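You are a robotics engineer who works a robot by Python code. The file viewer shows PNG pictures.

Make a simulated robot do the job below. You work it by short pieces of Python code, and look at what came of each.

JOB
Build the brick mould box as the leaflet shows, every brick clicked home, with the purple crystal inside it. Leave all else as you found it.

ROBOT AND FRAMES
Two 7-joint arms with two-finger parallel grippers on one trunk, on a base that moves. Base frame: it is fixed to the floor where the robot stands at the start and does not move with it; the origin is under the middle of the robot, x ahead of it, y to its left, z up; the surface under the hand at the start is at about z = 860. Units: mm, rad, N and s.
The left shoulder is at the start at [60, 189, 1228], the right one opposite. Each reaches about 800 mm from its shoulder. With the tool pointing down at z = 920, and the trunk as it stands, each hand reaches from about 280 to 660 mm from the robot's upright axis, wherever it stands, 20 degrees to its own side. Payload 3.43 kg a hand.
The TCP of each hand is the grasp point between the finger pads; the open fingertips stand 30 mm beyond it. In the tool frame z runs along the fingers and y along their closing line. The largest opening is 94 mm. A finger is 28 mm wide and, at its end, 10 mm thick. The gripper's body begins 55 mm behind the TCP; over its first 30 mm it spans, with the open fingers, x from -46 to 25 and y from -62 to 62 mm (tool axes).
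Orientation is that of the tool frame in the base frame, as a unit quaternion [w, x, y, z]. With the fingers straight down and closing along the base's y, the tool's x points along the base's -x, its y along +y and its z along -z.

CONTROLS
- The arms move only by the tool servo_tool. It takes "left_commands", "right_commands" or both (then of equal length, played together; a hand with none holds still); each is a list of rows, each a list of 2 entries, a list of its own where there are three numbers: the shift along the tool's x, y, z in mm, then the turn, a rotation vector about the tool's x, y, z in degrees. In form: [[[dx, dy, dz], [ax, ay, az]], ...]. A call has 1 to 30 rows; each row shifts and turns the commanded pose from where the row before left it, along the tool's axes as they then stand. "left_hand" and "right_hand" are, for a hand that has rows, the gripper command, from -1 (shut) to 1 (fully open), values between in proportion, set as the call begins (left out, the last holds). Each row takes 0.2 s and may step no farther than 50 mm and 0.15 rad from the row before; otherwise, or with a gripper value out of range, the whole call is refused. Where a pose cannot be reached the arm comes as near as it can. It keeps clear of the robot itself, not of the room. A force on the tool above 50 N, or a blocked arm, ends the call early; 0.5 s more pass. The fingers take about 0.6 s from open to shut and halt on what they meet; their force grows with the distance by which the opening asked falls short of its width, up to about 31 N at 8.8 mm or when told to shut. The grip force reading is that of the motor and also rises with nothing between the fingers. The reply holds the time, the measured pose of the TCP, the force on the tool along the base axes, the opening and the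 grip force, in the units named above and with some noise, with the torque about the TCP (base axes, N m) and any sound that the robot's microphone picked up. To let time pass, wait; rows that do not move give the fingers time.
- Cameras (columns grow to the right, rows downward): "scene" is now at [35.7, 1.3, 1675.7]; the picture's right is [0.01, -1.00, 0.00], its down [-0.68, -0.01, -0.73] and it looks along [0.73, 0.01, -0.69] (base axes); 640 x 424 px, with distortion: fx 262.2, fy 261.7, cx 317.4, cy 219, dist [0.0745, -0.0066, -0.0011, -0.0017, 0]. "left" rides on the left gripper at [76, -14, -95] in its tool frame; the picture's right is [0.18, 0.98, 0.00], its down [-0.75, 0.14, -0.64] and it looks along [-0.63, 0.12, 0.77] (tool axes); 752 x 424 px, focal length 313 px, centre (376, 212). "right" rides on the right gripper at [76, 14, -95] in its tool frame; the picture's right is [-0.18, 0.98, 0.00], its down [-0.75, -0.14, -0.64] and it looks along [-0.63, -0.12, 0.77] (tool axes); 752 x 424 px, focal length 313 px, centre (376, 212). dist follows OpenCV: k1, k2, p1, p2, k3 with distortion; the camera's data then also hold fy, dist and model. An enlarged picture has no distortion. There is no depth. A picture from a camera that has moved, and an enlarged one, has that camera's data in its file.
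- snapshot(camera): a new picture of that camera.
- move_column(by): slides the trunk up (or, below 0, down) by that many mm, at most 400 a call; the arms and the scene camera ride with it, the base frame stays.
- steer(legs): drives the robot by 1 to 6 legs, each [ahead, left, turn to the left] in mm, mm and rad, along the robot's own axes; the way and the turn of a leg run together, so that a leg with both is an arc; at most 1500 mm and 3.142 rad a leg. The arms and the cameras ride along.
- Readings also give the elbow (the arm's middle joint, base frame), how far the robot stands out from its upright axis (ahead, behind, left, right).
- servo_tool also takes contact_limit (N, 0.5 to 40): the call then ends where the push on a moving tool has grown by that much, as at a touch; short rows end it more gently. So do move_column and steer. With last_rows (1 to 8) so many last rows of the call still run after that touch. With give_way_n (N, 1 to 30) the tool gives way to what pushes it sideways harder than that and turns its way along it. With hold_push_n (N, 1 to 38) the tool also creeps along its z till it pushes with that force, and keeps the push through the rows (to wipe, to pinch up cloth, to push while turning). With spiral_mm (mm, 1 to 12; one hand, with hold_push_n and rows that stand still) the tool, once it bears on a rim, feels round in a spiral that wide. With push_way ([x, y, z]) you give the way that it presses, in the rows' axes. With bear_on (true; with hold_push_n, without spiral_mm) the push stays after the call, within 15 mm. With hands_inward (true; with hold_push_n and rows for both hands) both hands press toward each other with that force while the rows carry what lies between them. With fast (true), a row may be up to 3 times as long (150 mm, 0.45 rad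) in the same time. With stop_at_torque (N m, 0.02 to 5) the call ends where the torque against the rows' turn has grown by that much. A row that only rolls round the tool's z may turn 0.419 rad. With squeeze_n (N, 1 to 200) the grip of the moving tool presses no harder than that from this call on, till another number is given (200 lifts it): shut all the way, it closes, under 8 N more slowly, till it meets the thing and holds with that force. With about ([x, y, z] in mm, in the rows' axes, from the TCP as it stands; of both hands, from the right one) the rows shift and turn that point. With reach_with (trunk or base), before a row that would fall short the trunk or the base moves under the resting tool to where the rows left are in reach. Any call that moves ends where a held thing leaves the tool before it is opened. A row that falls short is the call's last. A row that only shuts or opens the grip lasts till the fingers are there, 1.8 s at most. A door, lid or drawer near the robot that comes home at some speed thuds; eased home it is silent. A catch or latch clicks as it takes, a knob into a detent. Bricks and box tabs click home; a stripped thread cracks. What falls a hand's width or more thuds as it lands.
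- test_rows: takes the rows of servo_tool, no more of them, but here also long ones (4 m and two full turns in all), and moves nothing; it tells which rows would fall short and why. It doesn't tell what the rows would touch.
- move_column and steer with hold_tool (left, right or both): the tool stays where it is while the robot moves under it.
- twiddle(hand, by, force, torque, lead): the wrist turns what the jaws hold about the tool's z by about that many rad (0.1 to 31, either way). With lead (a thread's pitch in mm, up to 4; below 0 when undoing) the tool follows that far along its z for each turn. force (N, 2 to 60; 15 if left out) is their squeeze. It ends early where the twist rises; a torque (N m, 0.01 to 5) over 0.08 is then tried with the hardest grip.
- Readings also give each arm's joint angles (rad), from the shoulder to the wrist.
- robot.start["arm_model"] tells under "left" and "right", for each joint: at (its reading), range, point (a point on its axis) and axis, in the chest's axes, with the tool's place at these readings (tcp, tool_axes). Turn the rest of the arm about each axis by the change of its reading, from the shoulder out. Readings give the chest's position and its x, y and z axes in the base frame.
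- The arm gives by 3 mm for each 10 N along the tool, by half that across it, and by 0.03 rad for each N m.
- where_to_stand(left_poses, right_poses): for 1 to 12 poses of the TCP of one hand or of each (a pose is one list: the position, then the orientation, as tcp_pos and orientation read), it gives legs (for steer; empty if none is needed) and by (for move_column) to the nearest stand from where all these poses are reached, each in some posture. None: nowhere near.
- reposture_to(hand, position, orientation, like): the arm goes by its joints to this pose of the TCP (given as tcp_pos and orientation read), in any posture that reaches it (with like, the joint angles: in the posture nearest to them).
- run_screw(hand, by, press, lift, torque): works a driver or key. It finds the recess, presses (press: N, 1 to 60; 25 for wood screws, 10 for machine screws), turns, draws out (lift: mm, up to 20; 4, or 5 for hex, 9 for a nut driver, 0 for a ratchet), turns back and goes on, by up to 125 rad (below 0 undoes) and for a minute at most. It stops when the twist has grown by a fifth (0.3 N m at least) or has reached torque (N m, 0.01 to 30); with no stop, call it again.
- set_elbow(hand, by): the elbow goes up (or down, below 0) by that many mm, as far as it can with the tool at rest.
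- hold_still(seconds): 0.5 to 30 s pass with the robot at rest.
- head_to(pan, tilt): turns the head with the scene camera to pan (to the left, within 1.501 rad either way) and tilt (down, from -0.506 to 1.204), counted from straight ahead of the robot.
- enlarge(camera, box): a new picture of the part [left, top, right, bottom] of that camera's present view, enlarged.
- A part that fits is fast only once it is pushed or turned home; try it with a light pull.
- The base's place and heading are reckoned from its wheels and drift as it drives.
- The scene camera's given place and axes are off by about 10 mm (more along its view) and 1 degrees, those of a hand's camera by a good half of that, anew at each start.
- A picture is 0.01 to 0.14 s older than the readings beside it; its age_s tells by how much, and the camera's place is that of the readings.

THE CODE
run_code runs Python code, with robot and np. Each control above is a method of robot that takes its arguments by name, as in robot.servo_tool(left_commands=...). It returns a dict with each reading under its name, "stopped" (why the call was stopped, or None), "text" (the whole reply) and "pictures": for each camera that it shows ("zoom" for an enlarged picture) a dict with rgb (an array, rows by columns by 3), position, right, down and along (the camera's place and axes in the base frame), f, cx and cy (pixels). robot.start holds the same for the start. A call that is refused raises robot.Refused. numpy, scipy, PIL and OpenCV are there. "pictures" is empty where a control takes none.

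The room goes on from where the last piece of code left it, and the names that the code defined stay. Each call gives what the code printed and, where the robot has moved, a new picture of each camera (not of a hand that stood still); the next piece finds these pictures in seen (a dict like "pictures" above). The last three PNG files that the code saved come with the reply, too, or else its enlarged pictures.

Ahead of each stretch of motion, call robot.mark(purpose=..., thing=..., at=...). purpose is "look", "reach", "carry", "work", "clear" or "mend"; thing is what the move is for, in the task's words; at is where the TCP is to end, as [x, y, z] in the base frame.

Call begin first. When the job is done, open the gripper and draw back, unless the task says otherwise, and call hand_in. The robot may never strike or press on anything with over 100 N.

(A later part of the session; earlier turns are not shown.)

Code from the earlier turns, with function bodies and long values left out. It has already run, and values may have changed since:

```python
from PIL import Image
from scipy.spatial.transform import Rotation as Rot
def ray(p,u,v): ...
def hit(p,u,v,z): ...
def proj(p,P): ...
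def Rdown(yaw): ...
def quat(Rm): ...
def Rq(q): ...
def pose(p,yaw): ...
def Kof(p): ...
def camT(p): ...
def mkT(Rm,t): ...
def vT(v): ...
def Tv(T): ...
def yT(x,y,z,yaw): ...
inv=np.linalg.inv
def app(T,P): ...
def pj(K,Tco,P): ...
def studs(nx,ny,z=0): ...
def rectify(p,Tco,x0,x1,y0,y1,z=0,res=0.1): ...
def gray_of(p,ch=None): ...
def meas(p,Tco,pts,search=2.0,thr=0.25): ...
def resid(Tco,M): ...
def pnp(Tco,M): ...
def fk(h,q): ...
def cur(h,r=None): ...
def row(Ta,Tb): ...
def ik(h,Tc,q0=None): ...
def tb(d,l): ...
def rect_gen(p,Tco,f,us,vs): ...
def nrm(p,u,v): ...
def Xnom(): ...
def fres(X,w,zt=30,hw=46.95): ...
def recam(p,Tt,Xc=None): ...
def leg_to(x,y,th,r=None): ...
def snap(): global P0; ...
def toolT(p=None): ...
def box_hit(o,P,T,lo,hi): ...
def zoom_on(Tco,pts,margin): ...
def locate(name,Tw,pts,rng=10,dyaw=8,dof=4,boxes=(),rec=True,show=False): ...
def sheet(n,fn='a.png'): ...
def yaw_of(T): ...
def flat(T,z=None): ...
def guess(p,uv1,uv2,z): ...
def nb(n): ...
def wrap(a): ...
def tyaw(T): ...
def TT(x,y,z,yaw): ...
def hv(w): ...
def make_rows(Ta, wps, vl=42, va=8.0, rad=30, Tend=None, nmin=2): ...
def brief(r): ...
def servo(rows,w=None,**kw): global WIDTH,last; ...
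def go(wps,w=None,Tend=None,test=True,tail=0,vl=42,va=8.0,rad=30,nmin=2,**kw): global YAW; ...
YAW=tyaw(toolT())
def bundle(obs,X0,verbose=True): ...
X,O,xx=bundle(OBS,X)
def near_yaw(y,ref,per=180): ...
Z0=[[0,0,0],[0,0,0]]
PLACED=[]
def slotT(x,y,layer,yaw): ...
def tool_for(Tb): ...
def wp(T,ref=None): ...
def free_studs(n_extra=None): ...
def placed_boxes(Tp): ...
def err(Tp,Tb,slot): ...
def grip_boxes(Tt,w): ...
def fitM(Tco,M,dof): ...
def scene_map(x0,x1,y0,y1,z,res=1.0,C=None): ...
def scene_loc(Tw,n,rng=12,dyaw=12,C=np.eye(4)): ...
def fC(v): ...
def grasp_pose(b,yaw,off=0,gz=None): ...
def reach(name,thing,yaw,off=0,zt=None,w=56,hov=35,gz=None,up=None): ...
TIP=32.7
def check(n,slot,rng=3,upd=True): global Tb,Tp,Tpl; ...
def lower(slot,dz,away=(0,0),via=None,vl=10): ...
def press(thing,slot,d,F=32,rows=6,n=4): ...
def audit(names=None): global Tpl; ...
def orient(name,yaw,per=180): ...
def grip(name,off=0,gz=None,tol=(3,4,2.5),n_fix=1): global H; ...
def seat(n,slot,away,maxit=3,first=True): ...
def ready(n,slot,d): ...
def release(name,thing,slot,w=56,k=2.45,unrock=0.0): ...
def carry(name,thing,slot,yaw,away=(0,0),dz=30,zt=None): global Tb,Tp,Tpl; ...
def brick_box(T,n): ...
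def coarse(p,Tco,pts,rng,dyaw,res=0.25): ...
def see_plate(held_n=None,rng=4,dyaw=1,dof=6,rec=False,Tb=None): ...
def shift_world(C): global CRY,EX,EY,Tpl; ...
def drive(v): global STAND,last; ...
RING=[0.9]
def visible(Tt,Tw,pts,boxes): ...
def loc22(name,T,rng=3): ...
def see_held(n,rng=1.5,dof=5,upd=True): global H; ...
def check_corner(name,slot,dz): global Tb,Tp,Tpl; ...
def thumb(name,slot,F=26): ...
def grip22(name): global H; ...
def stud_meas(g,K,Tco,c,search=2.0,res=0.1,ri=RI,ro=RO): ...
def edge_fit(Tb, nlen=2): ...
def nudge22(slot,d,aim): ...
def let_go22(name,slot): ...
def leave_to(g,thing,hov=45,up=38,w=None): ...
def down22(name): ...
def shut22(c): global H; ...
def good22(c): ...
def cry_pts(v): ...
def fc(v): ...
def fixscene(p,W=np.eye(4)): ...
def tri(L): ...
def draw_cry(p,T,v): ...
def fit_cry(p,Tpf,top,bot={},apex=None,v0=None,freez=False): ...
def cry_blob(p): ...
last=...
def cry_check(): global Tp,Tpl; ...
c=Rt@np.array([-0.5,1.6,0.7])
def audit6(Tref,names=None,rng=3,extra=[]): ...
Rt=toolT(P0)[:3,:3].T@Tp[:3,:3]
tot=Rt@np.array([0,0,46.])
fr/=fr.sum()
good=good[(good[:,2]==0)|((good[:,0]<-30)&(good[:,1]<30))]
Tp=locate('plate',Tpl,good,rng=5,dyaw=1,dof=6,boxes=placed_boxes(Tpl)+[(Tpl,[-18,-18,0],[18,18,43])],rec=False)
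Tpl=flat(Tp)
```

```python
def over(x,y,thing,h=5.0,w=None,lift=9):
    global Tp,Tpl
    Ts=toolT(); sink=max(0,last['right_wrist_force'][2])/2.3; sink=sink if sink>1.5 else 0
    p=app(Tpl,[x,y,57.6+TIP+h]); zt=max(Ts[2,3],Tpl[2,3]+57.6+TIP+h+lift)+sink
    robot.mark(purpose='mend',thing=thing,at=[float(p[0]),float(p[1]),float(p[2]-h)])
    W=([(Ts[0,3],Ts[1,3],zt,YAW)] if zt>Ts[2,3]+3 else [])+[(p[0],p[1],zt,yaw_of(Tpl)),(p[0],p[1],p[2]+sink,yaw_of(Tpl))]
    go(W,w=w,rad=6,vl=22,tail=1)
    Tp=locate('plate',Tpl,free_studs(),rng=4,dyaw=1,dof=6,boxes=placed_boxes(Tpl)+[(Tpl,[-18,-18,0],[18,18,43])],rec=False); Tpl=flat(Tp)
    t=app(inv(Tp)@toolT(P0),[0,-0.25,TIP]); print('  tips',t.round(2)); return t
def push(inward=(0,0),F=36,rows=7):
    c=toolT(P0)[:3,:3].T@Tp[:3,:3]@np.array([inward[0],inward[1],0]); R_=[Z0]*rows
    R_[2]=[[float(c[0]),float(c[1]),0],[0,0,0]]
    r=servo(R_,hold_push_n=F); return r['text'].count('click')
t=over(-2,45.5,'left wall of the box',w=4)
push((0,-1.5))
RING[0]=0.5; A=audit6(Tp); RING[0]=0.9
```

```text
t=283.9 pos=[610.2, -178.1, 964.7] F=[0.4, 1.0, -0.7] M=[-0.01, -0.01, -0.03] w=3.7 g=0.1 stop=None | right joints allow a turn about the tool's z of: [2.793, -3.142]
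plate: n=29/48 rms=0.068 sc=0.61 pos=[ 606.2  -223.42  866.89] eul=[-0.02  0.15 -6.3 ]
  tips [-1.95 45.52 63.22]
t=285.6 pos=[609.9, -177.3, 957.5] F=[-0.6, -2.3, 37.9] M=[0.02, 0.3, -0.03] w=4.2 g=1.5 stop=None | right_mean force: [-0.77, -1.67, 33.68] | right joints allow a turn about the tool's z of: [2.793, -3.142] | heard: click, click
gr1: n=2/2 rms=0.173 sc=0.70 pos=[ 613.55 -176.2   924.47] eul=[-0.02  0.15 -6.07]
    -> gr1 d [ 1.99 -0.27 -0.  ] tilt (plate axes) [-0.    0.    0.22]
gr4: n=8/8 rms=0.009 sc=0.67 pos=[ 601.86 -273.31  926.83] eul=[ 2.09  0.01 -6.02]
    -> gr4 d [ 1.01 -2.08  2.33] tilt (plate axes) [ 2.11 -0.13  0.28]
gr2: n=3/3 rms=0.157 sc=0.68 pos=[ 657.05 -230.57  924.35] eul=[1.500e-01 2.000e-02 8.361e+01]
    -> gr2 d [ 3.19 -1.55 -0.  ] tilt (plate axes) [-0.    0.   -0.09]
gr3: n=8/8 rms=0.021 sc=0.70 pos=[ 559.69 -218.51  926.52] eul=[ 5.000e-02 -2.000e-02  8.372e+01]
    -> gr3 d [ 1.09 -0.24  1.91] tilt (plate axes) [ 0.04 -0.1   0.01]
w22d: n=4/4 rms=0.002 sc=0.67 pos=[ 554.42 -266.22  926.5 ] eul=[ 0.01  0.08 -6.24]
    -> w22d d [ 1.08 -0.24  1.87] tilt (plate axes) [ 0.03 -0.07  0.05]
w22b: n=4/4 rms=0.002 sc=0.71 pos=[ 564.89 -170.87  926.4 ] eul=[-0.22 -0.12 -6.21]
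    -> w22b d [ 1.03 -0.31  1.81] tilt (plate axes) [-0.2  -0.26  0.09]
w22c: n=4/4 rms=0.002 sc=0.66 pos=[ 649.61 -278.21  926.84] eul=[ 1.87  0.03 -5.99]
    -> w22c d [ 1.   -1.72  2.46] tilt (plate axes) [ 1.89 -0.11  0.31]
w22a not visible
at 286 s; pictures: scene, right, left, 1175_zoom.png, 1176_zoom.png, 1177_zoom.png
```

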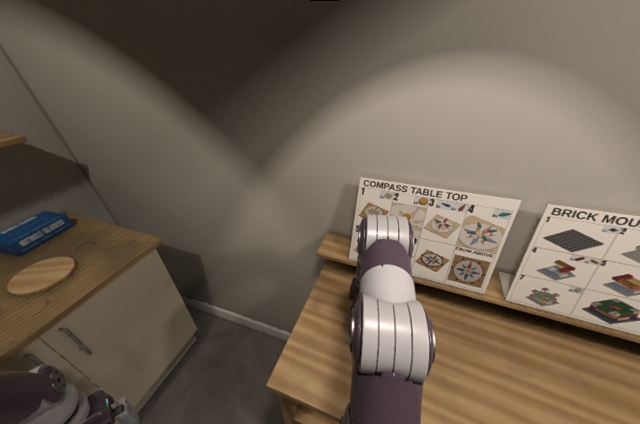

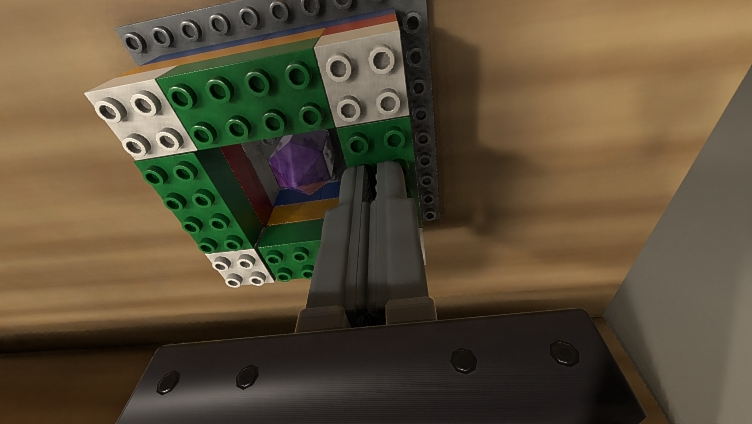

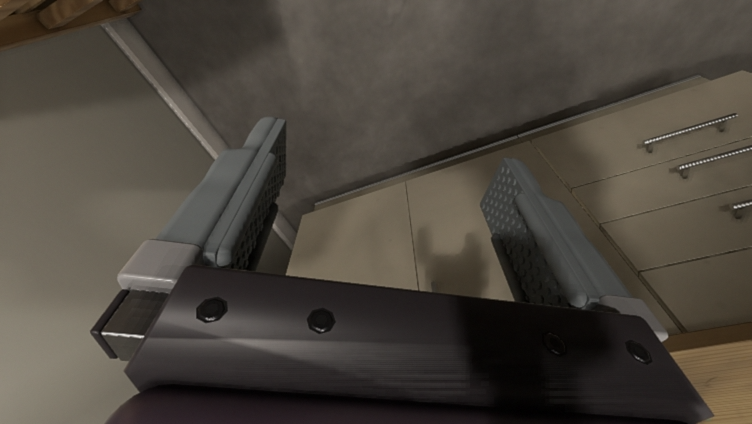

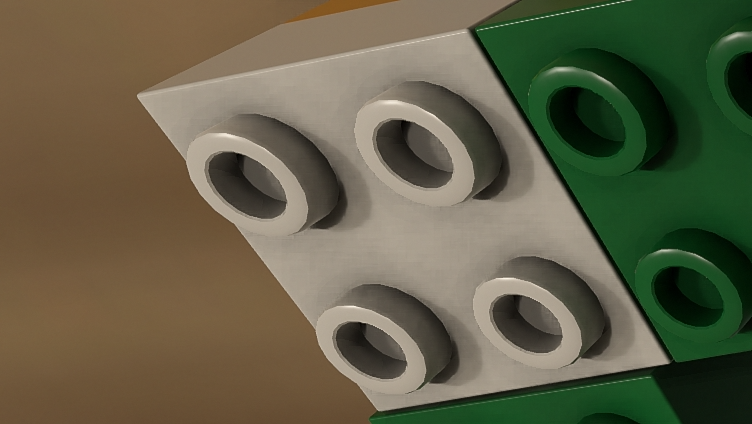

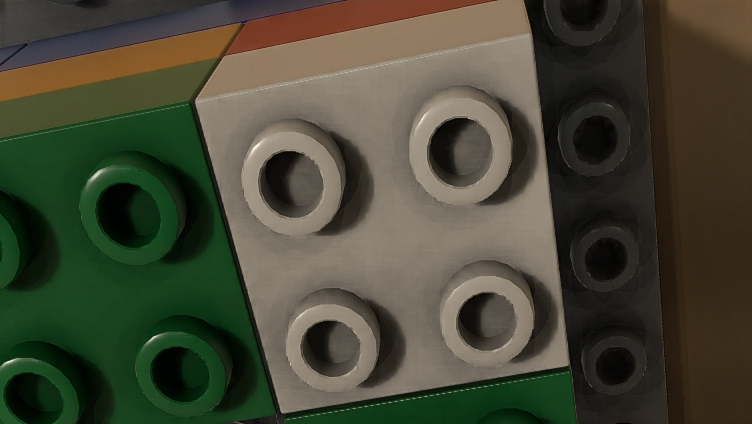

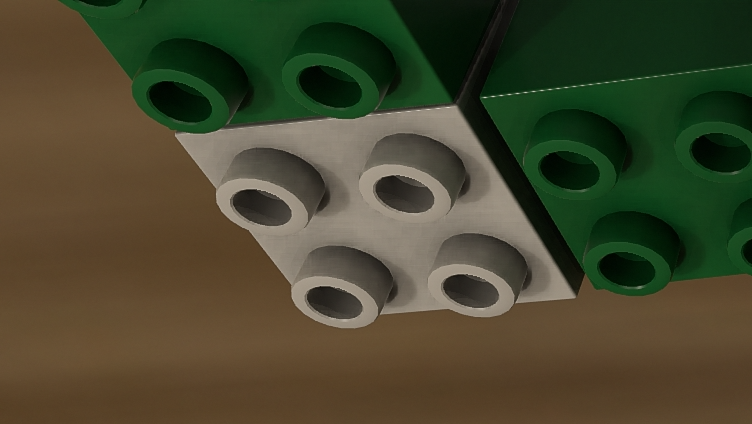

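```python
t=over(3,-45.5,'right wall of the box')
push((0,1.8))
def audit_all():
    global Tp,Tpl
    Tp=locate('plate',Tpl,free_studs(),rng=4,dyaw=1,dof=6,boxes=placed_boxes(Tpl)+[(Tpl,[-18,-18,0],[18,18,43])],rec=False); Tpl=flat(Tp)
    RING[0]=0.5; A=audit6(Tp,rng=2.5); RING[0]=0.9; return A
A=audit_all()
```

```text
t=287.6 pos=[604.5, -267.3, 962.8] F=[0.0, -0.4, 0.0] M=[0.01, -0.01, 0.0] w=3.4 g=0.0 stop=None | right joints allow a turn about the tool's z of: [2.967, -2.967]
plate: n=35/37 rms=0.080 sc=0.61 pos=[ 607.86 -223.23  867.5 ] eul=[ 0.08  0.14 -6.21]
  tips [  0.99 -45.63  61.35]
t=289.2 pos=[604.7, -266.8, 957.3] F=[-3.1, -0.9, 36.0] M=[0.06, 0.28, -0.05] w=4.0 g=1.1 stop=None | right_mean force: [-3.06, -0.96, 34.02] | right joints allow a turn about the tool's z of: [2.967, -2.967] | heard: click, click
plate: n=33/36 rms=0.092 sc=0.62 pos=[ 608.19 -222.37  866.93] eul=[ 0.04  0.14 -6.1 ]
gr1: n=8/8 rms=0.020 sc=0.61 pos=[ 613.18 -174.85  925.1 ] eul=[-0.01  0.39 -5.92]
    -> gr1 d [-0.23 -0.18  0.54] tilt (plate axes) [-0.05  0.25  0.17]
gr4: n=2/2 rms=0.017 sc=0.70 pos=[ 602.96 -270.14  924.5 ] eul=[ 0.04  0.14 -6.05]
    -> gr4 d [-0.27 -0.02  0.  ] tilt (plate axes) [ 0.   -0.    0.05]
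gr2: n=6/6 rms=0.017 sc=0.71 pos=[ 655.91 -227.49  924.79] eul=[ 0.17  0.09 83.82]
    -> gr2 d [-0.15  0.02  0.38] tilt (plate axes) [-0.13  0.03 -0.08]
gr3: n=8/8 rms=0.017 sc=0.72 pos=[ 560.7  -217.3   924.62] eul=[-0.13  0.21 83.77]
    -> gr3 d [ 0.09  0.04 -0.03] tilt (plate axes) [-0.25 -0.27 -0.13]
w22d: n=4/4 rms=0.005 sc=0.71 pos=[ 555.53 -265.02  924.4 ] eul=[-0.25 -0.02 -6.21]
    -> w22d d [ 0.02  0.04 -0.21] tilt (plate axes) [-0.29 -0.17 -0.11]
w22b: n=2/3 rms=0.032 sc=0.60 pos=[ 565.81 -169.6   924.68] eul=[ 0.04  0.14 -6.02]
    -> w22b d [0.12 0.02 0.  ] tilt (plate axes) [-0.    0.    0.07]
w22c not visible
w22a: n=4/4 rms=0.004 sc=0.63 pos=[ 660.81 -179.9   924.9 ] eul=[-0.01  0.13 -6.03]
    -> w22a d [-0.33 -0.15  0.46] tilt (plate axes) [-0.05 -0.01  0.07]
at 289 s; pictures: scene, right, 1192_zoom.png, 1193_zoom.png, 1194_zoom.png
```

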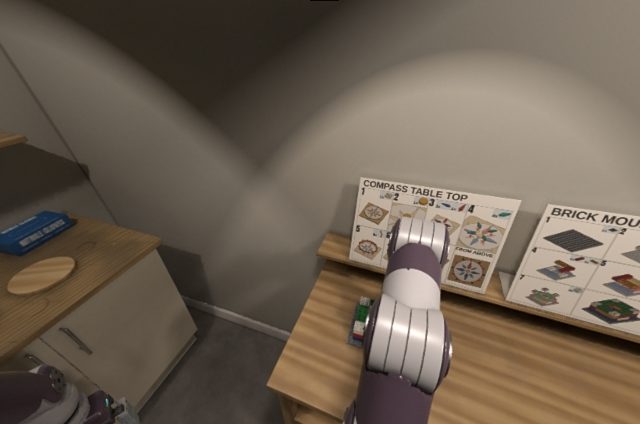

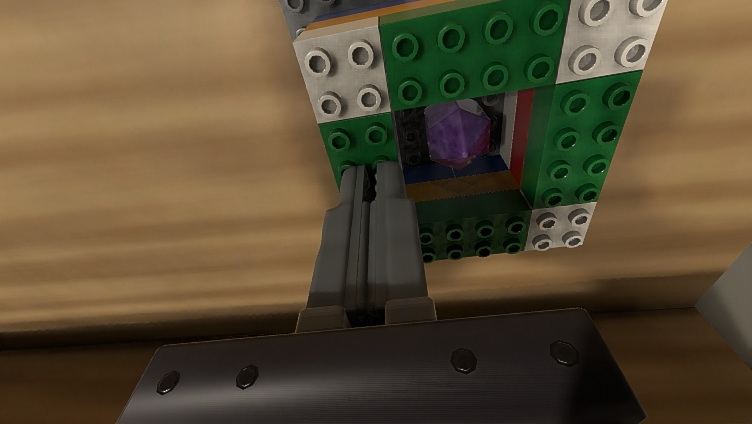

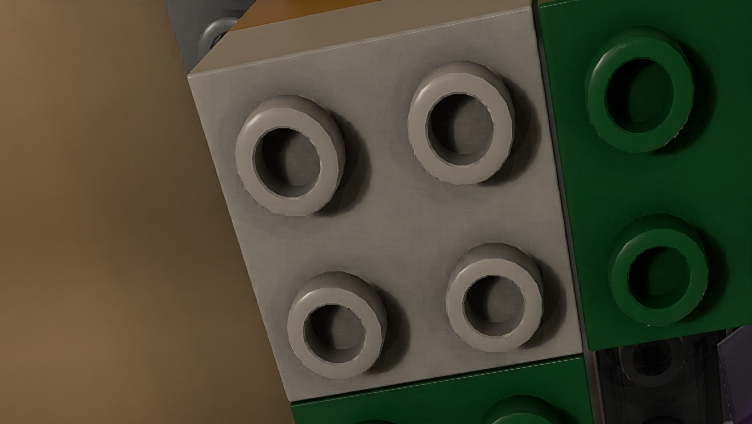

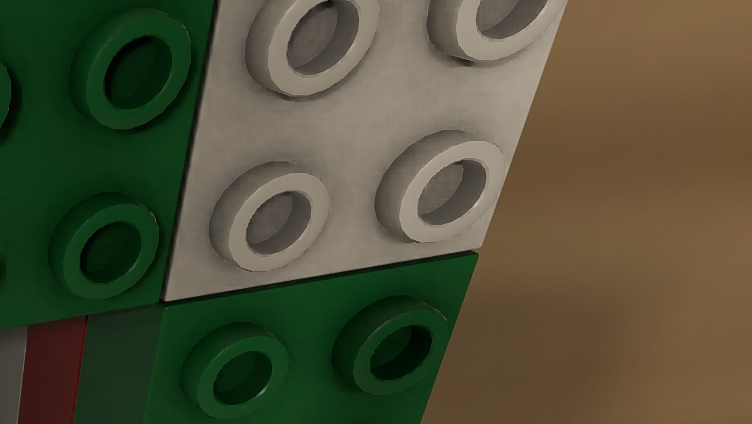

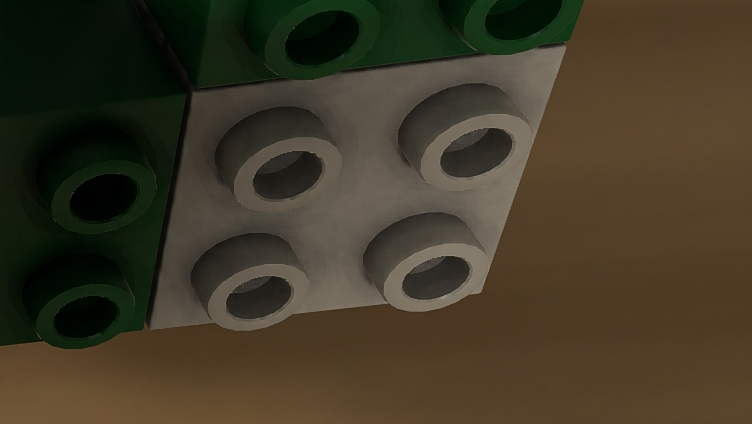

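```python
print(app(inv(Tp)@toolT(P0),[0,-0.25,TIP]).round(2))
t=over(48,-47,'back right corner brick',lift=5)
push(F=36,rows=6); A=audit_all(); print(app(inv(Tp)@toolT(P0),[0,-0.25,TIP]).round(2))
t=over(-47,47,'front left corner brick',lift=8)
push(F=36,rows=6); A=audit_all(); print(app(inv(Tp)@toolT(P0),[0,-0.25,TIP]).round(2))
```

```text
[  1.14 -44.38  57.55]
t=290.7 pos=[649.9, -274.2, 963.3] F=[0.3, -0.1, 0.9] M=[-0.01, 0.0, 0.0] w=3.7 g=0.1 stop=None | right joints allow a turn about the tool's z of: [2.967, -2.967]
plate: n=27/27 rms=0.088 sc=0.60 pos=[ 609.35 -223.52  869.06] eul=[-0.12 -0.   -6.19]
  tips [ 46.1  -46.49  62.37]
t=292.1 pos=[648.9, -273.8, 958.2] F=[-3.4, 1.0, 35.9] M=[-0.05, 0.15, -0.01] w=3.7 g=0.0 stop=None | right_mean force: [-0.92, 0.45, 20.71] | right joints allow a turn about the tool's z of: [2.967, -2.967]
plate: n=27/27 rms=0.083 sc=0.61 pos=[ 608.18 -223.75  868.18] eul=[-0.11  0.09 -6.15]
gr1: n=5/5 rms=0.026 sc=0.61 pos=[ 613.44 -175.98  925.92] eul=[ 0.02  0.21 -5.99]
    -> gr1 d [ 0.03 -0.06  0.23] tilt (plate axes) [0.13 0.12 0.16]
gr4: n=7/8 rms=0.024 sc=0.68 pos=[ 603.19 -271.43  925.69] eul=[-0.32  0.13 -6.23]
    -> gr4 d [ 0.06 -0.06 -0.18] tilt (plate axes) [-0.21  0.04 -0.08]
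gr2: n=8/8 rms=0.040 sc=0.66 pos=[ 656.15 -228.66  925.63] eul=[-0.54  0.29 83.82]
    -> gr2 d [ 0.14  0.14 -0.07] tilt (plate axes) [-0.18 -0.62 -0.03]
gr3 not visible
w22d not visible
w22b not visible
w22c not visible
w22a: n=4/4 rms=0.019 sc=0.60 pos=[ 661.16 -181.04  925.71] eul=[ 0.15  0.02 -6.11]
    -> w22a d [0.02 0.02 0.09] tilt (plate axes) [ 0.26 -0.07  0.04]
[ 46.16 -46.51  57.4 ]
t=294.3 pos=[568.6, -171.5, 962.3] F=[0.1, -0.4, -0.4] M=[0.03, 0.0, 0.02] w=3.7 g=0.1 stop=None | right joints allow a turn about the tool's z of: [2.793, -3.142]
plate: n=40/40 rms=0.080 sc=0.62 pos=[ 609.01 -224.52  868.2 ] eul=[-0.1   0.17 -6.24]
  tips [-47.43  47.03  61.99]
t=295.7 pos=[567.5, -170.8, 958.3] F=[-2.8, -1.2, 36.1] M=[-0.13, 0.1, 0.01] w=3.7 g=0.0 stop=None | right_mean force: [-1.38, -1.42, 22.35] | right joints allow a turn about the tool's z of: [2.793, -3.142]
plate: n=40/40 rms=0.079 sc=0.61 pos=[ 608.22 -223.04  868.91] eul=[-0.04  0.16 -6.3 ]
gr1 not visible
gr4: n=8/8 rms=0.009 sc=0.66 pos=[ 603.39 -270.87  926.48] eul=[ 0.13  0.05 -6.23]
    -> gr4 d [ 0.28 -0.11 -0.06] tilt (plate axes) [ 0.17 -0.11  0.08]
gr2 not visible
gr3: n=7/7 rms=0.024 sc=0.67 pos=[ 560.73 -217.58  926.91] eul=[ 0.17 -0.23 83.84]
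    -> gr3 d [0.03 0.17 0.26] tilt (plate axes) [0.27 0.   0.15]
w22d: n=4/4 rms=0.005 sc=0.67 pos=[ 555.53 -265.26  926.8 ] eul=[ 0.11  0.06 -6.17]
    -> w22d d [0.09 0.2  0.12] tilt (plate axes) [ 0.15 -0.1   0.14]
w22b not visible
w22c: n=4/4 rms=0.001 sc=0.68 pos=[ 650.92 -275.8   926.6 ] eul=[-0.01  0.06 -6.18]
    -> w22c d [0.06 0.2  0.19] tilt (plate axes) [ 0.03 -0.1   0.13]
w22a not visible
[-47.56  46.73  57.5 ]
at 296 s; pictures: scene, right, 1219_zoom.png, 1220_zoom.png, 1221_zoom.png
```

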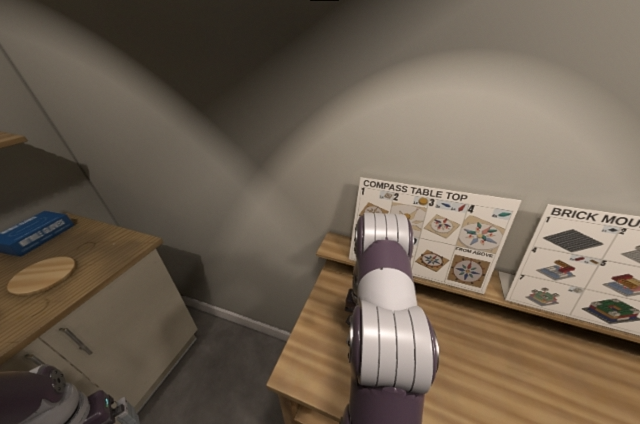

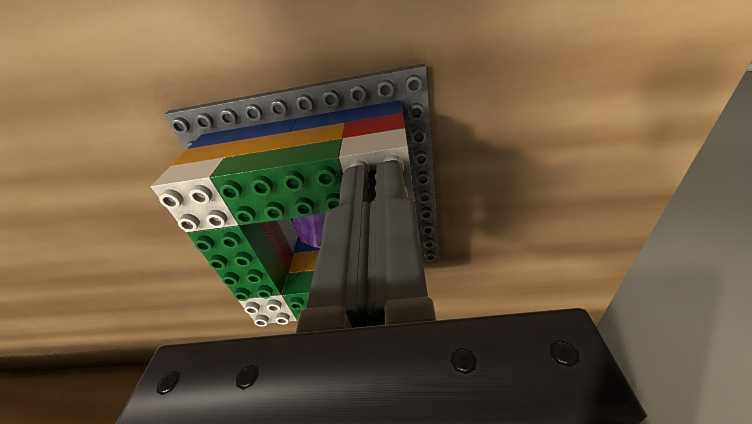

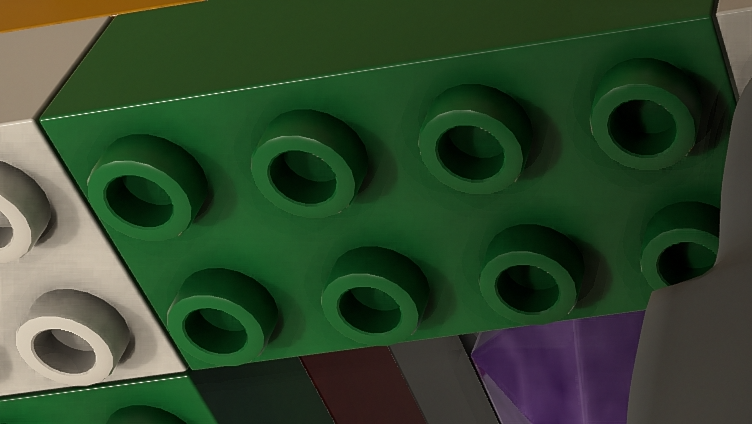

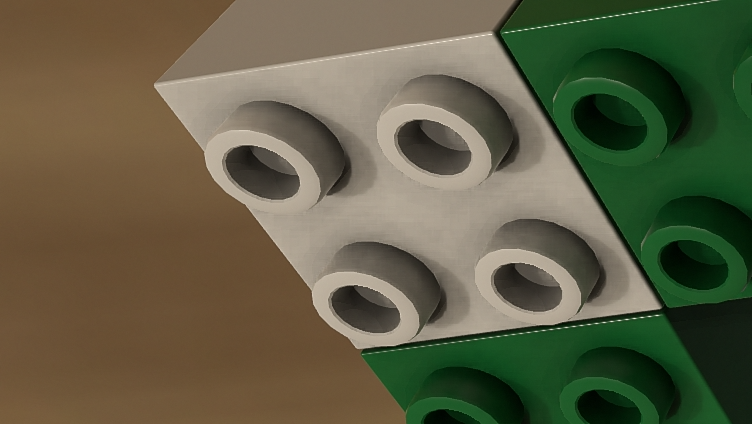

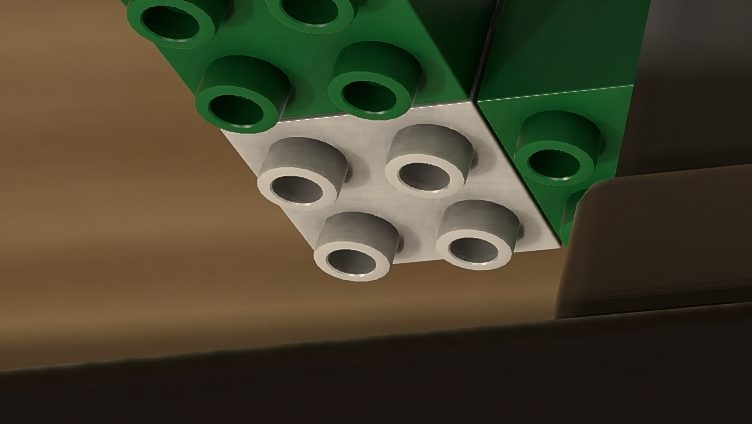

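```python
for nm,bx in (('a',[215,200,345,305]),('b',[150,85,430,200])):
    z=robot.enlarge(camera='right',box=bx)['pictures']['zoom']
    Image.fromarray(np.clip((z['rgb']/255.)**0.6*255*1.2,0,255).astype(np.uint8)).save(nm+'.png')
```

```text
at 296 s; pictures: a.png, b.png
```

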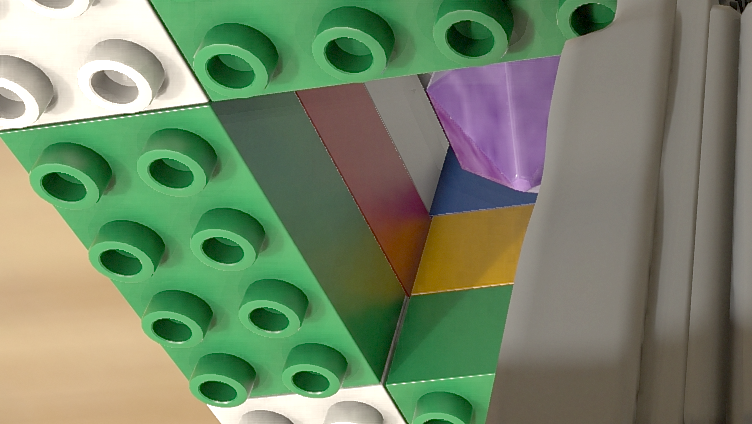

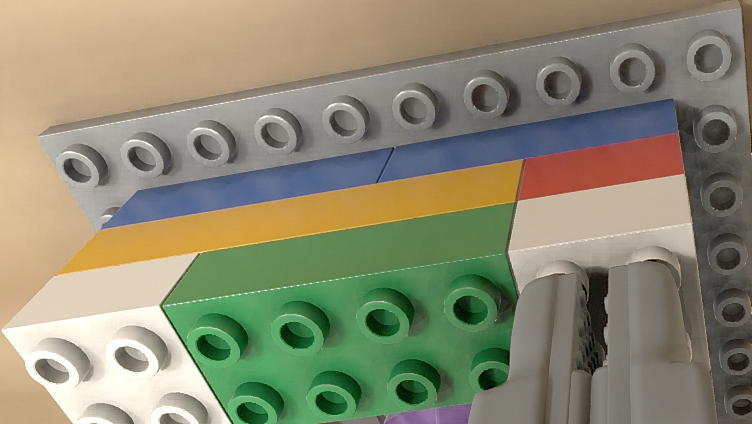

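```python
Ts=toolT(); sink=last['right_wrist_force'][2]/2.3; p=app(Tpl,[15,-25,57.6+TIP+35])
robot.mark(purpose='clear',thing='brick mould box',at=[float(q) for q in p])
go([(Ts[0,3],Ts[1,3],Ts[2,3]+sink+22,YAW),(p[0],p[1],p[2]+sink,YAW)],rad=12,tail=1,vl=30)
A=audit_all()
uv=pj(Kof(P0),inv(toolT(P0)@X),app(Tp,np.array([[-36,32,57],[36,32,57],[-36,32,-5],[36,32,-5],[36,0,57]]))); lo=uv.min(0)-8; hi=uv.max(0)+8
z=robot.enlarge(camera='right',box=[int(max(lo[0],0)),int(max(lo[1],0)),int(hi[0]),int(hi[1])])['pictures']['zoom']
Image.fromarray(np.clip((z['rgb']/255.)**0.6*255*1.2,0,255).astype(np.uint8)).save('a.png')
```

```text
t=297.6 pos=[623.2, -248.4, 994.3] F=[-0.7, 0.3, 0.1] M=[0.03, -0.01, -0.03] w=3.7 g=0.0 stop=None | right joints allow a turn about the tool's z of: [2.967, -2.967]
plate: n=31/32 rms=0.094 sc=0.65 pos=[ 607.79 -222.61  868.1 ] eul=[-0.12  0.33 -6.12]
gr1: n=8/8 rms=0.011 sc=0.67 pos=[ 613.36 -174.68  925.46] eul=[-0.3   0.19 -6.09]
    -> gr1 d [ 0.09  0.13 -0.13] tilt (plate axes) [-0.18 -0.14  0.02]
gr4: n=7/7 rms=0.016 sc=0.68 pos=[ 603.09 -270.33  925.66] eul=[-0.03  0.08 -6.16]
    -> gr4 d [ 0.09 -0.07 -0.15] tilt (plate axes) [ 0.09 -0.25 -0.04]
gr2: n=5/5 rms=0.009 sc=0.68 pos=[ 655.81 -227.54  925.8 ] eul=[ 0.12  0.29 83.82]
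    -> gr2 d [-0.06  0.09  0.37] tilt (plate axes) [-0.17 -0.21 -0.06]
gr3: n=4/4 rms=0.010 sc=0.77 pos=[ 560.69 -217.35  925.47] eul=[7.000e-02 2.500e-01 8.381e+01]
    -> gr3 d [ 0.28  0.09 -0.51] tilt (plate axes) [-0.13 -0.25 -0.07]
w22d: n=2/3 rms=0.026 sc=0.71 pos=[ 555.39 -264.96  926.08] eul=[-0.12  0.33 -6.16]
    -> w22d d [0.08 0.19 0.  ] tilt (plate axes) [-0.   -0.   -0.04]
w22b not visible
w22c not visible
w22a: n=4/4 rms=0.012 sc=0.66 pos=[ 661.06 -179.83  925.32] eul=[-0.04 -0.28 -5.97]
    -> w22a d [ 0.08  0.09 -0.  ] tilt (plate axes) [ 0.09 -0.61  0.15]
at 298 s; pictures: scene, right, left, a.png
```

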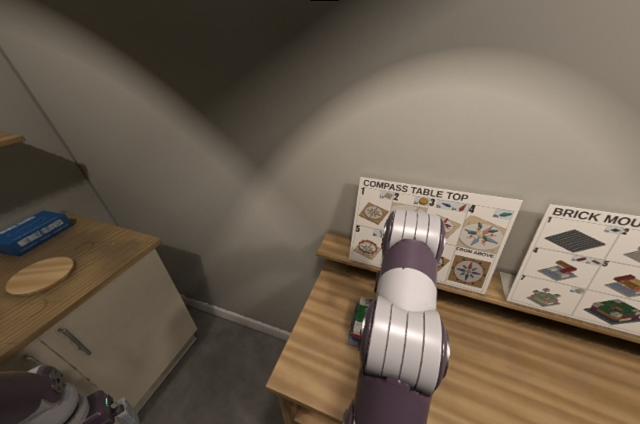

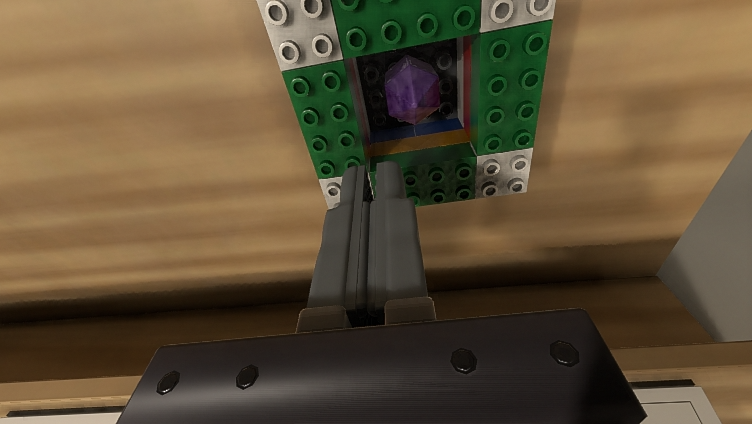

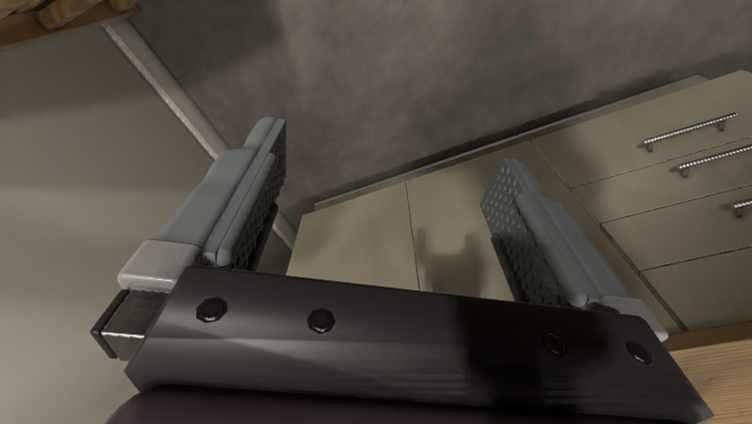

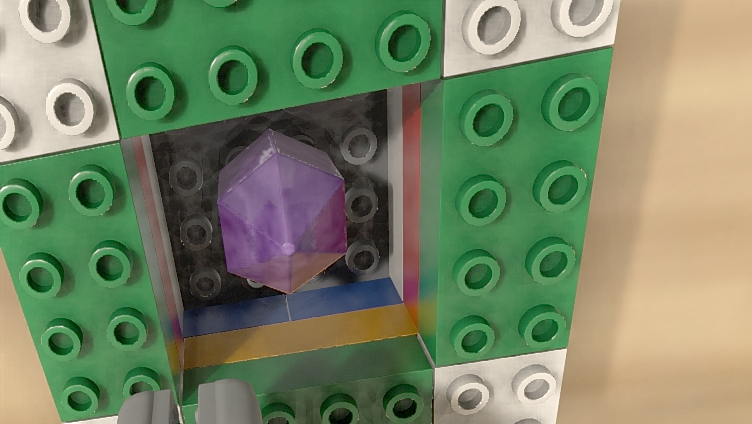

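```python
t=over(47,0,'back green brick',lift=0)
push(F=36,rows=6); A=audit_all(); print(app(inv(Tp)@toolT(P0),[0,-0.25,TIP]).round(2))
```

```text
t=299.0 pos=[655.2, -228.6, 961.5] F=[-0.6, 0.1, 0.1] M=[-0.02, 0.02, 0.01] w=3.7 g=0.0 stop=None | right joints allow a turn about the tool's z of: [2.967, -2.967]
plate: n=25/25 rms=0.067 sc=0.63 pos=[ 608.3  -223.35  866.68] eul=[-0.11  0.19 -6.17]
  tips [46.43 -0.9  61.65]
t=300.4 pos=[654.5, -228.1, 957.6] F=[-3.2, -1.1, 37.4] M=[0.0, 0.38, -0.03] w=3.7 g=0.0 stop=None | right_mean force: [-2.17, -0.67, 21.22] | right joints allow a turn about the tool's z of: [2.967, -2.967]
plate: n=28/28 rms=0.078 sc=0.63 pos=[ 607.99 -222.95  868.16] eul=[-0.11  0.17 -6.12]
gr1: n=6/6 rms=0.012 sc=0.71 pos=[ 613.34 -175.08  925.72] eul=[-0.16  0.21 -5.99]
    -> gr1 d [0.05 0.06 0.05] tilt (plate axes) [-0.06  0.04  0.13]
gr4: n=8/8 rms=0.023 sc=0.65 pos=[ 603.17 -270.76  925.6 ] eul=[-0.12  0.13 -6.13]
    -> gr4 d [ 0.14 -0.16 -0.24] tilt (plate axes) [-0.01 -0.04 -0.02]
gr2: n=3/3 rms=0.075 sc=0.67 pos=[ 655.93 -227.91  925.62] eul=[ 0.17  0.11 83.84]
    -> gr2 d [ 0.02  0.07 -0.  ] tilt (plate axes) [-0.   -0.   -0.04]
gr3 not visible
w22d not visible
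w22b not visible
w22c: n=4/4 rms=0.005 sc=0.62 pos=[ 650.96 -275.76  925.56] eul=[-0.17 -0.14 -6.04]
    -> w22c d [ 0.18 -0.04 -0.15] tilt (plate axes) [-0.06 -0.31  0.07]
w22a: n=4/4 rms=0.032 sc=0.68 pos=[ 661.37 -180.12  925.07] eul=[-0.06 -0.58 -6.02]
    -> w22a d [ 0.34  0.17 -0.46] tilt (plate axes) [ 0.05 -0.75  0.09]
[46.53 -0.94 57.39]
at 300 s; pictures: scene, right, left, 1250_zoom.png, 1251_zoom.png, 1252_zoom.png
```

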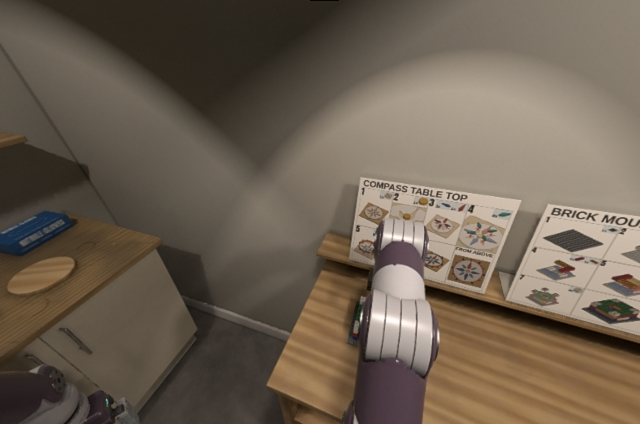

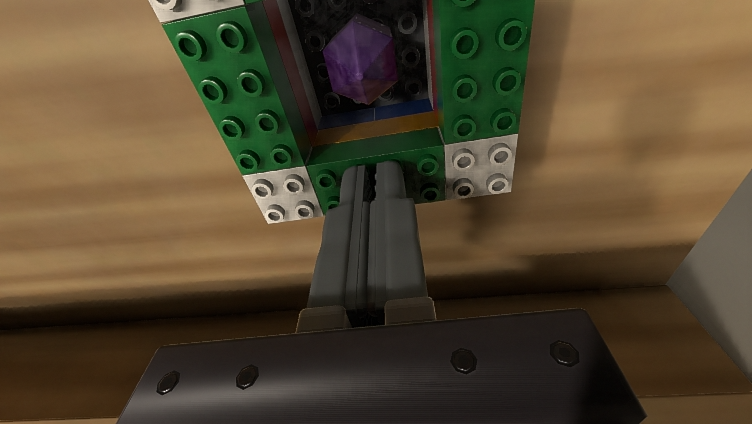

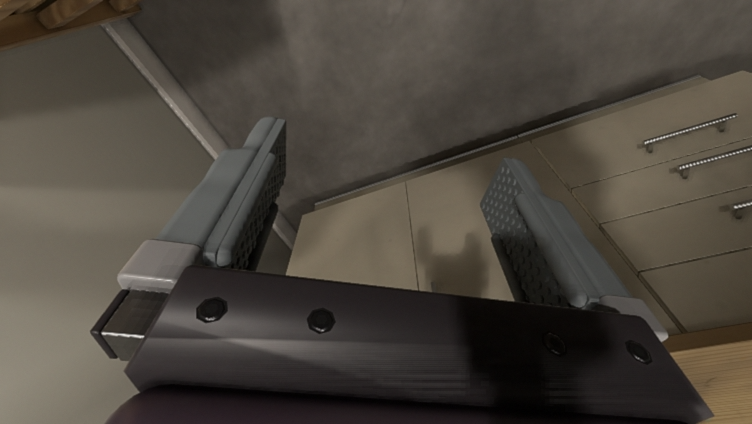

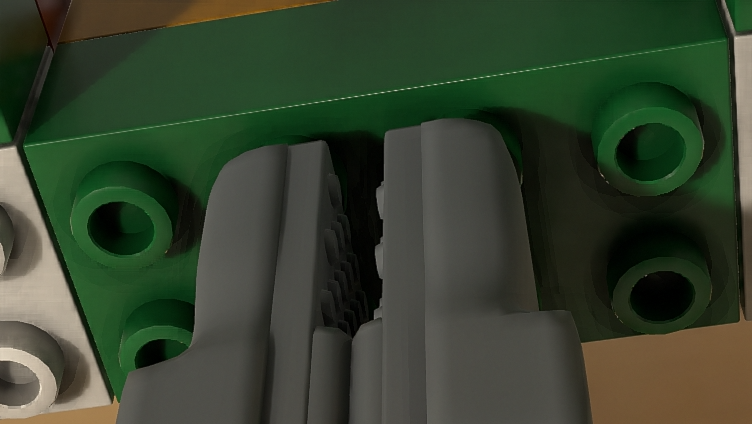

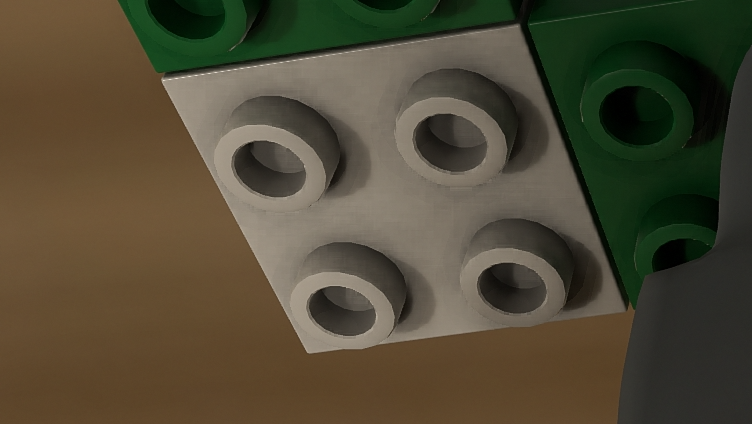

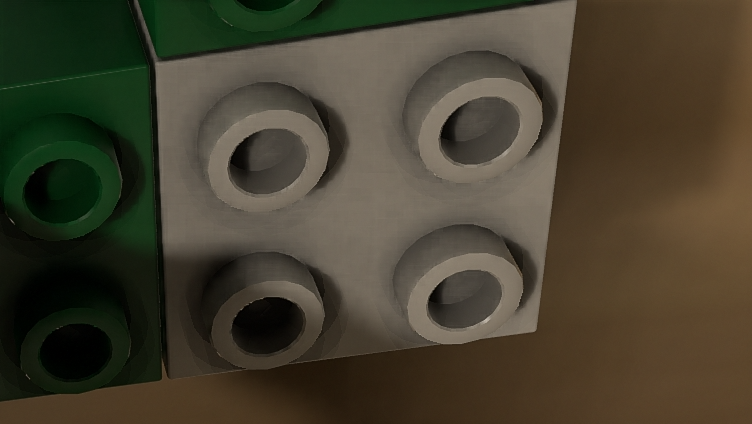

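```python
robot.mark(purpose='clear', thing='brick mould box', at=[470,-290,1080])
sink=last['right_wrist_force'][2]/2.3
print('sink',sink, last['right_wrist_force'])
sink=float(np.clip(abs(sink),0,20))
servo([[[0,0,-sink-2],[0,0,0]],[[0,0,-20],[0,0,0]]])
Ts=toolT()
print(Ts)
x,y,z=Ts[:3,3]
go([(x,y,z+25,YAW),(470,-290,1080,YAW)], w=94, tail=1)
print(last['text'])
```

```text
sink 16.26086956521739 [-3.2, -1.1, 37.4]
t=302.0 pos=[654.3, -228.8, 978.9] F=[1.2, 0.4, 0.4] M=[0.02, 0.01, -0.02] w=3.7 g=0.1 stop=None | right joints allow a turn about the tool's z of: [2.967, -2.967]
[[-9.94163054e-01  1.07887438e-01 -3.51469946e-04  6.53312578e+02]
 [ 1.07887875e-01  9.94161692e-01 -1.65422989e-03 -2.29174894e+02]
 [ 1.70947332e-04 -1.68249358e-03 -9.99998570e-01  9.78110699e+02]
 [ 0.00000000e+00  0.00000000e+00  0.00000000e+00  1.00000000e+00]]
t=304.6 pos=[472.1, -291.4, 1078.6] F=[-0.2, 0.0, -0.3] M=[0.01, 0.04, -0.01] w=93.7 g=0.1 stop=None | right joints allow a turn about the tool's z of: [3.142, -2.793]
clock: 304.6
left_tcp_pos: [173.0, 309.0, 1041.1]
left_orientation: [-0.001, -0.41, 0.912, 0.0]
left_wrist_force: [0.2, -0.2, 0.3]
left_ft_torque: [0.02, 0.0, 0.01]
left_width: 93.9
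left_grip_force: 0.0
left_joint angles: [-0.026, 0.443, 0.278, 1.916, 0.0, 0.504, 0.026]
left_elbow: [63.8, 189.9, 1466.2]
right_tcp_pos: [472.1, -291.4, 1078.6]
right_orientation: [0.001, 0.053, 0.999, -0.001]
right_wrist_force: [-0.2, 0.0, -0.3]
right_ft_torque: [0.01, 0.04, -0.01]
right_width: 93.7
right_grip_force: 0.1
right_joint angles: [1.164, -0.075, 0.661, 2.007, 0.0, 0.545, -0.213]
right_elbow: [308.8, -237.8, 1499.0]
right joints allow a turn about the tool's z of: [3.142, -2.793]
trunk travel left (down, up): [-798.0, 192.0]
robot x, y, heading: [26.2, -126.2, 0.843]
stands out: [467.0, 262.0, 264.0, 495.0]
chest position: [28.3, -122.9, 1225.5]
chest axes: [[0.6641, 0.7476, -0.0009], [-0.7476, 0.6641, 0.0007], [0.0011, 0.0002, 1.0]]
head pan, tilt: [-0.648, 0.651]
at 305 s; pictures: scene, right, left
```

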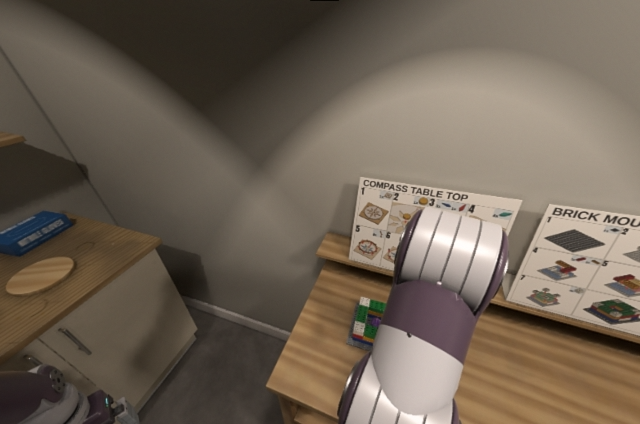

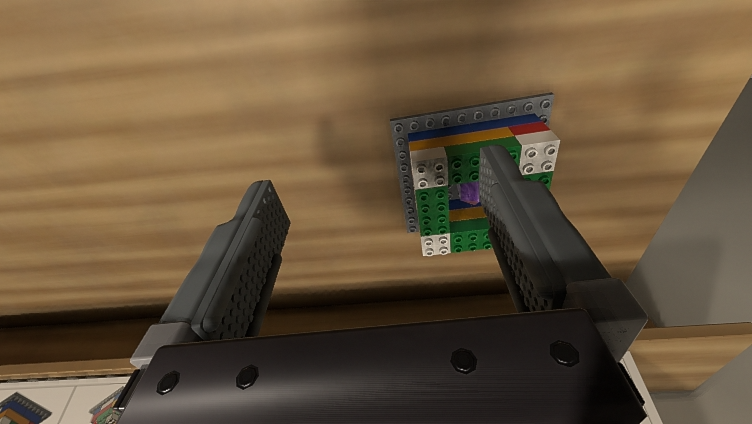

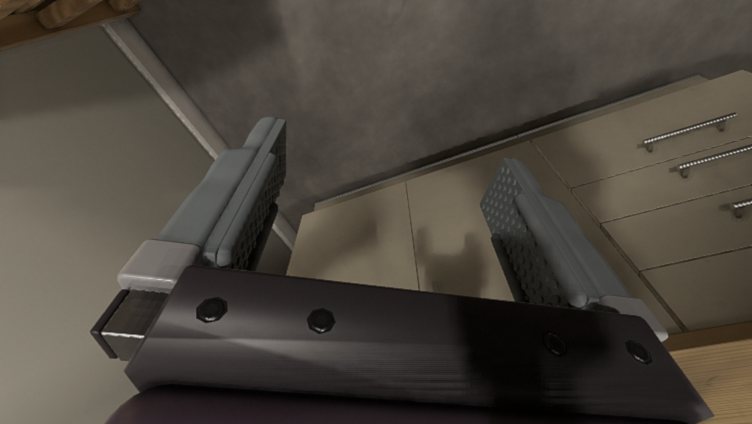

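```python
r1=robot.enlarge(camera='right', box=[370,75,590,275])
r2=robot.enlarge(camera='scene', box=[500,195,640,335])
r3=robot.enlarge(camera='scene', box=[320,275,420,365])
```

```text
at 305 s; pictures: 1262_zoom.png, 1263_zoom.png, 1264_zoom.png
```

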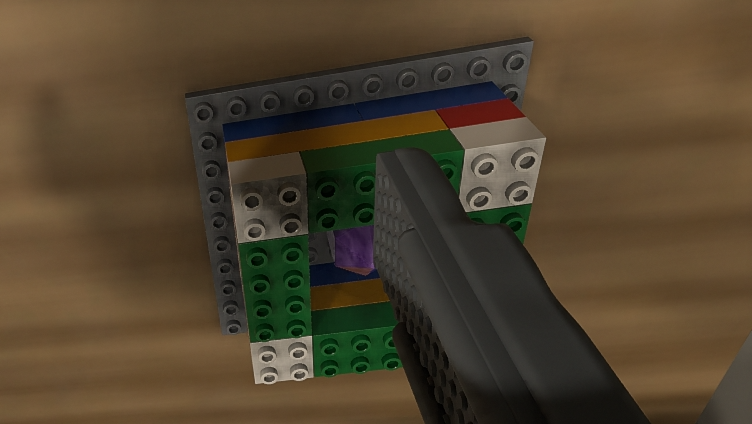

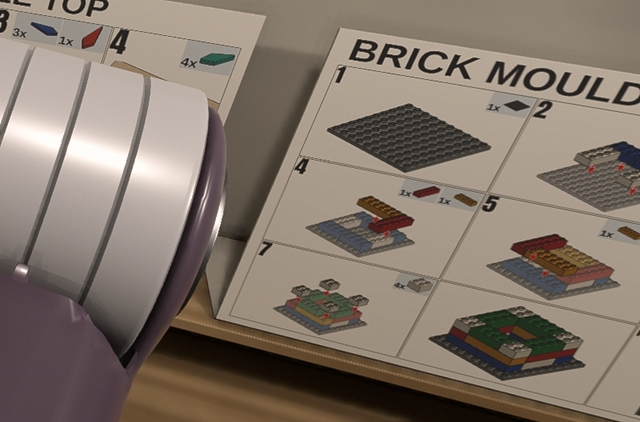

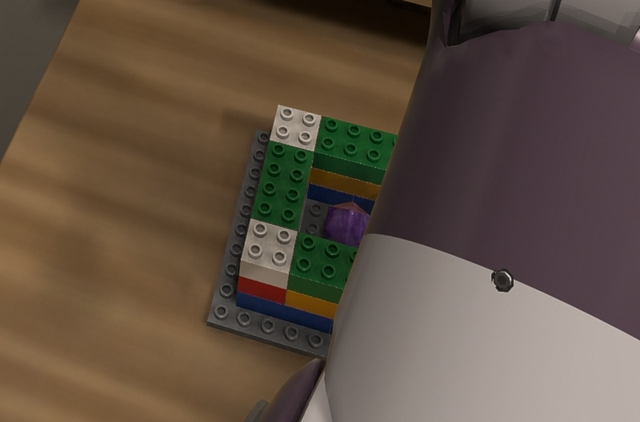

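Request:
hand_in()

```text
Handed in.
```

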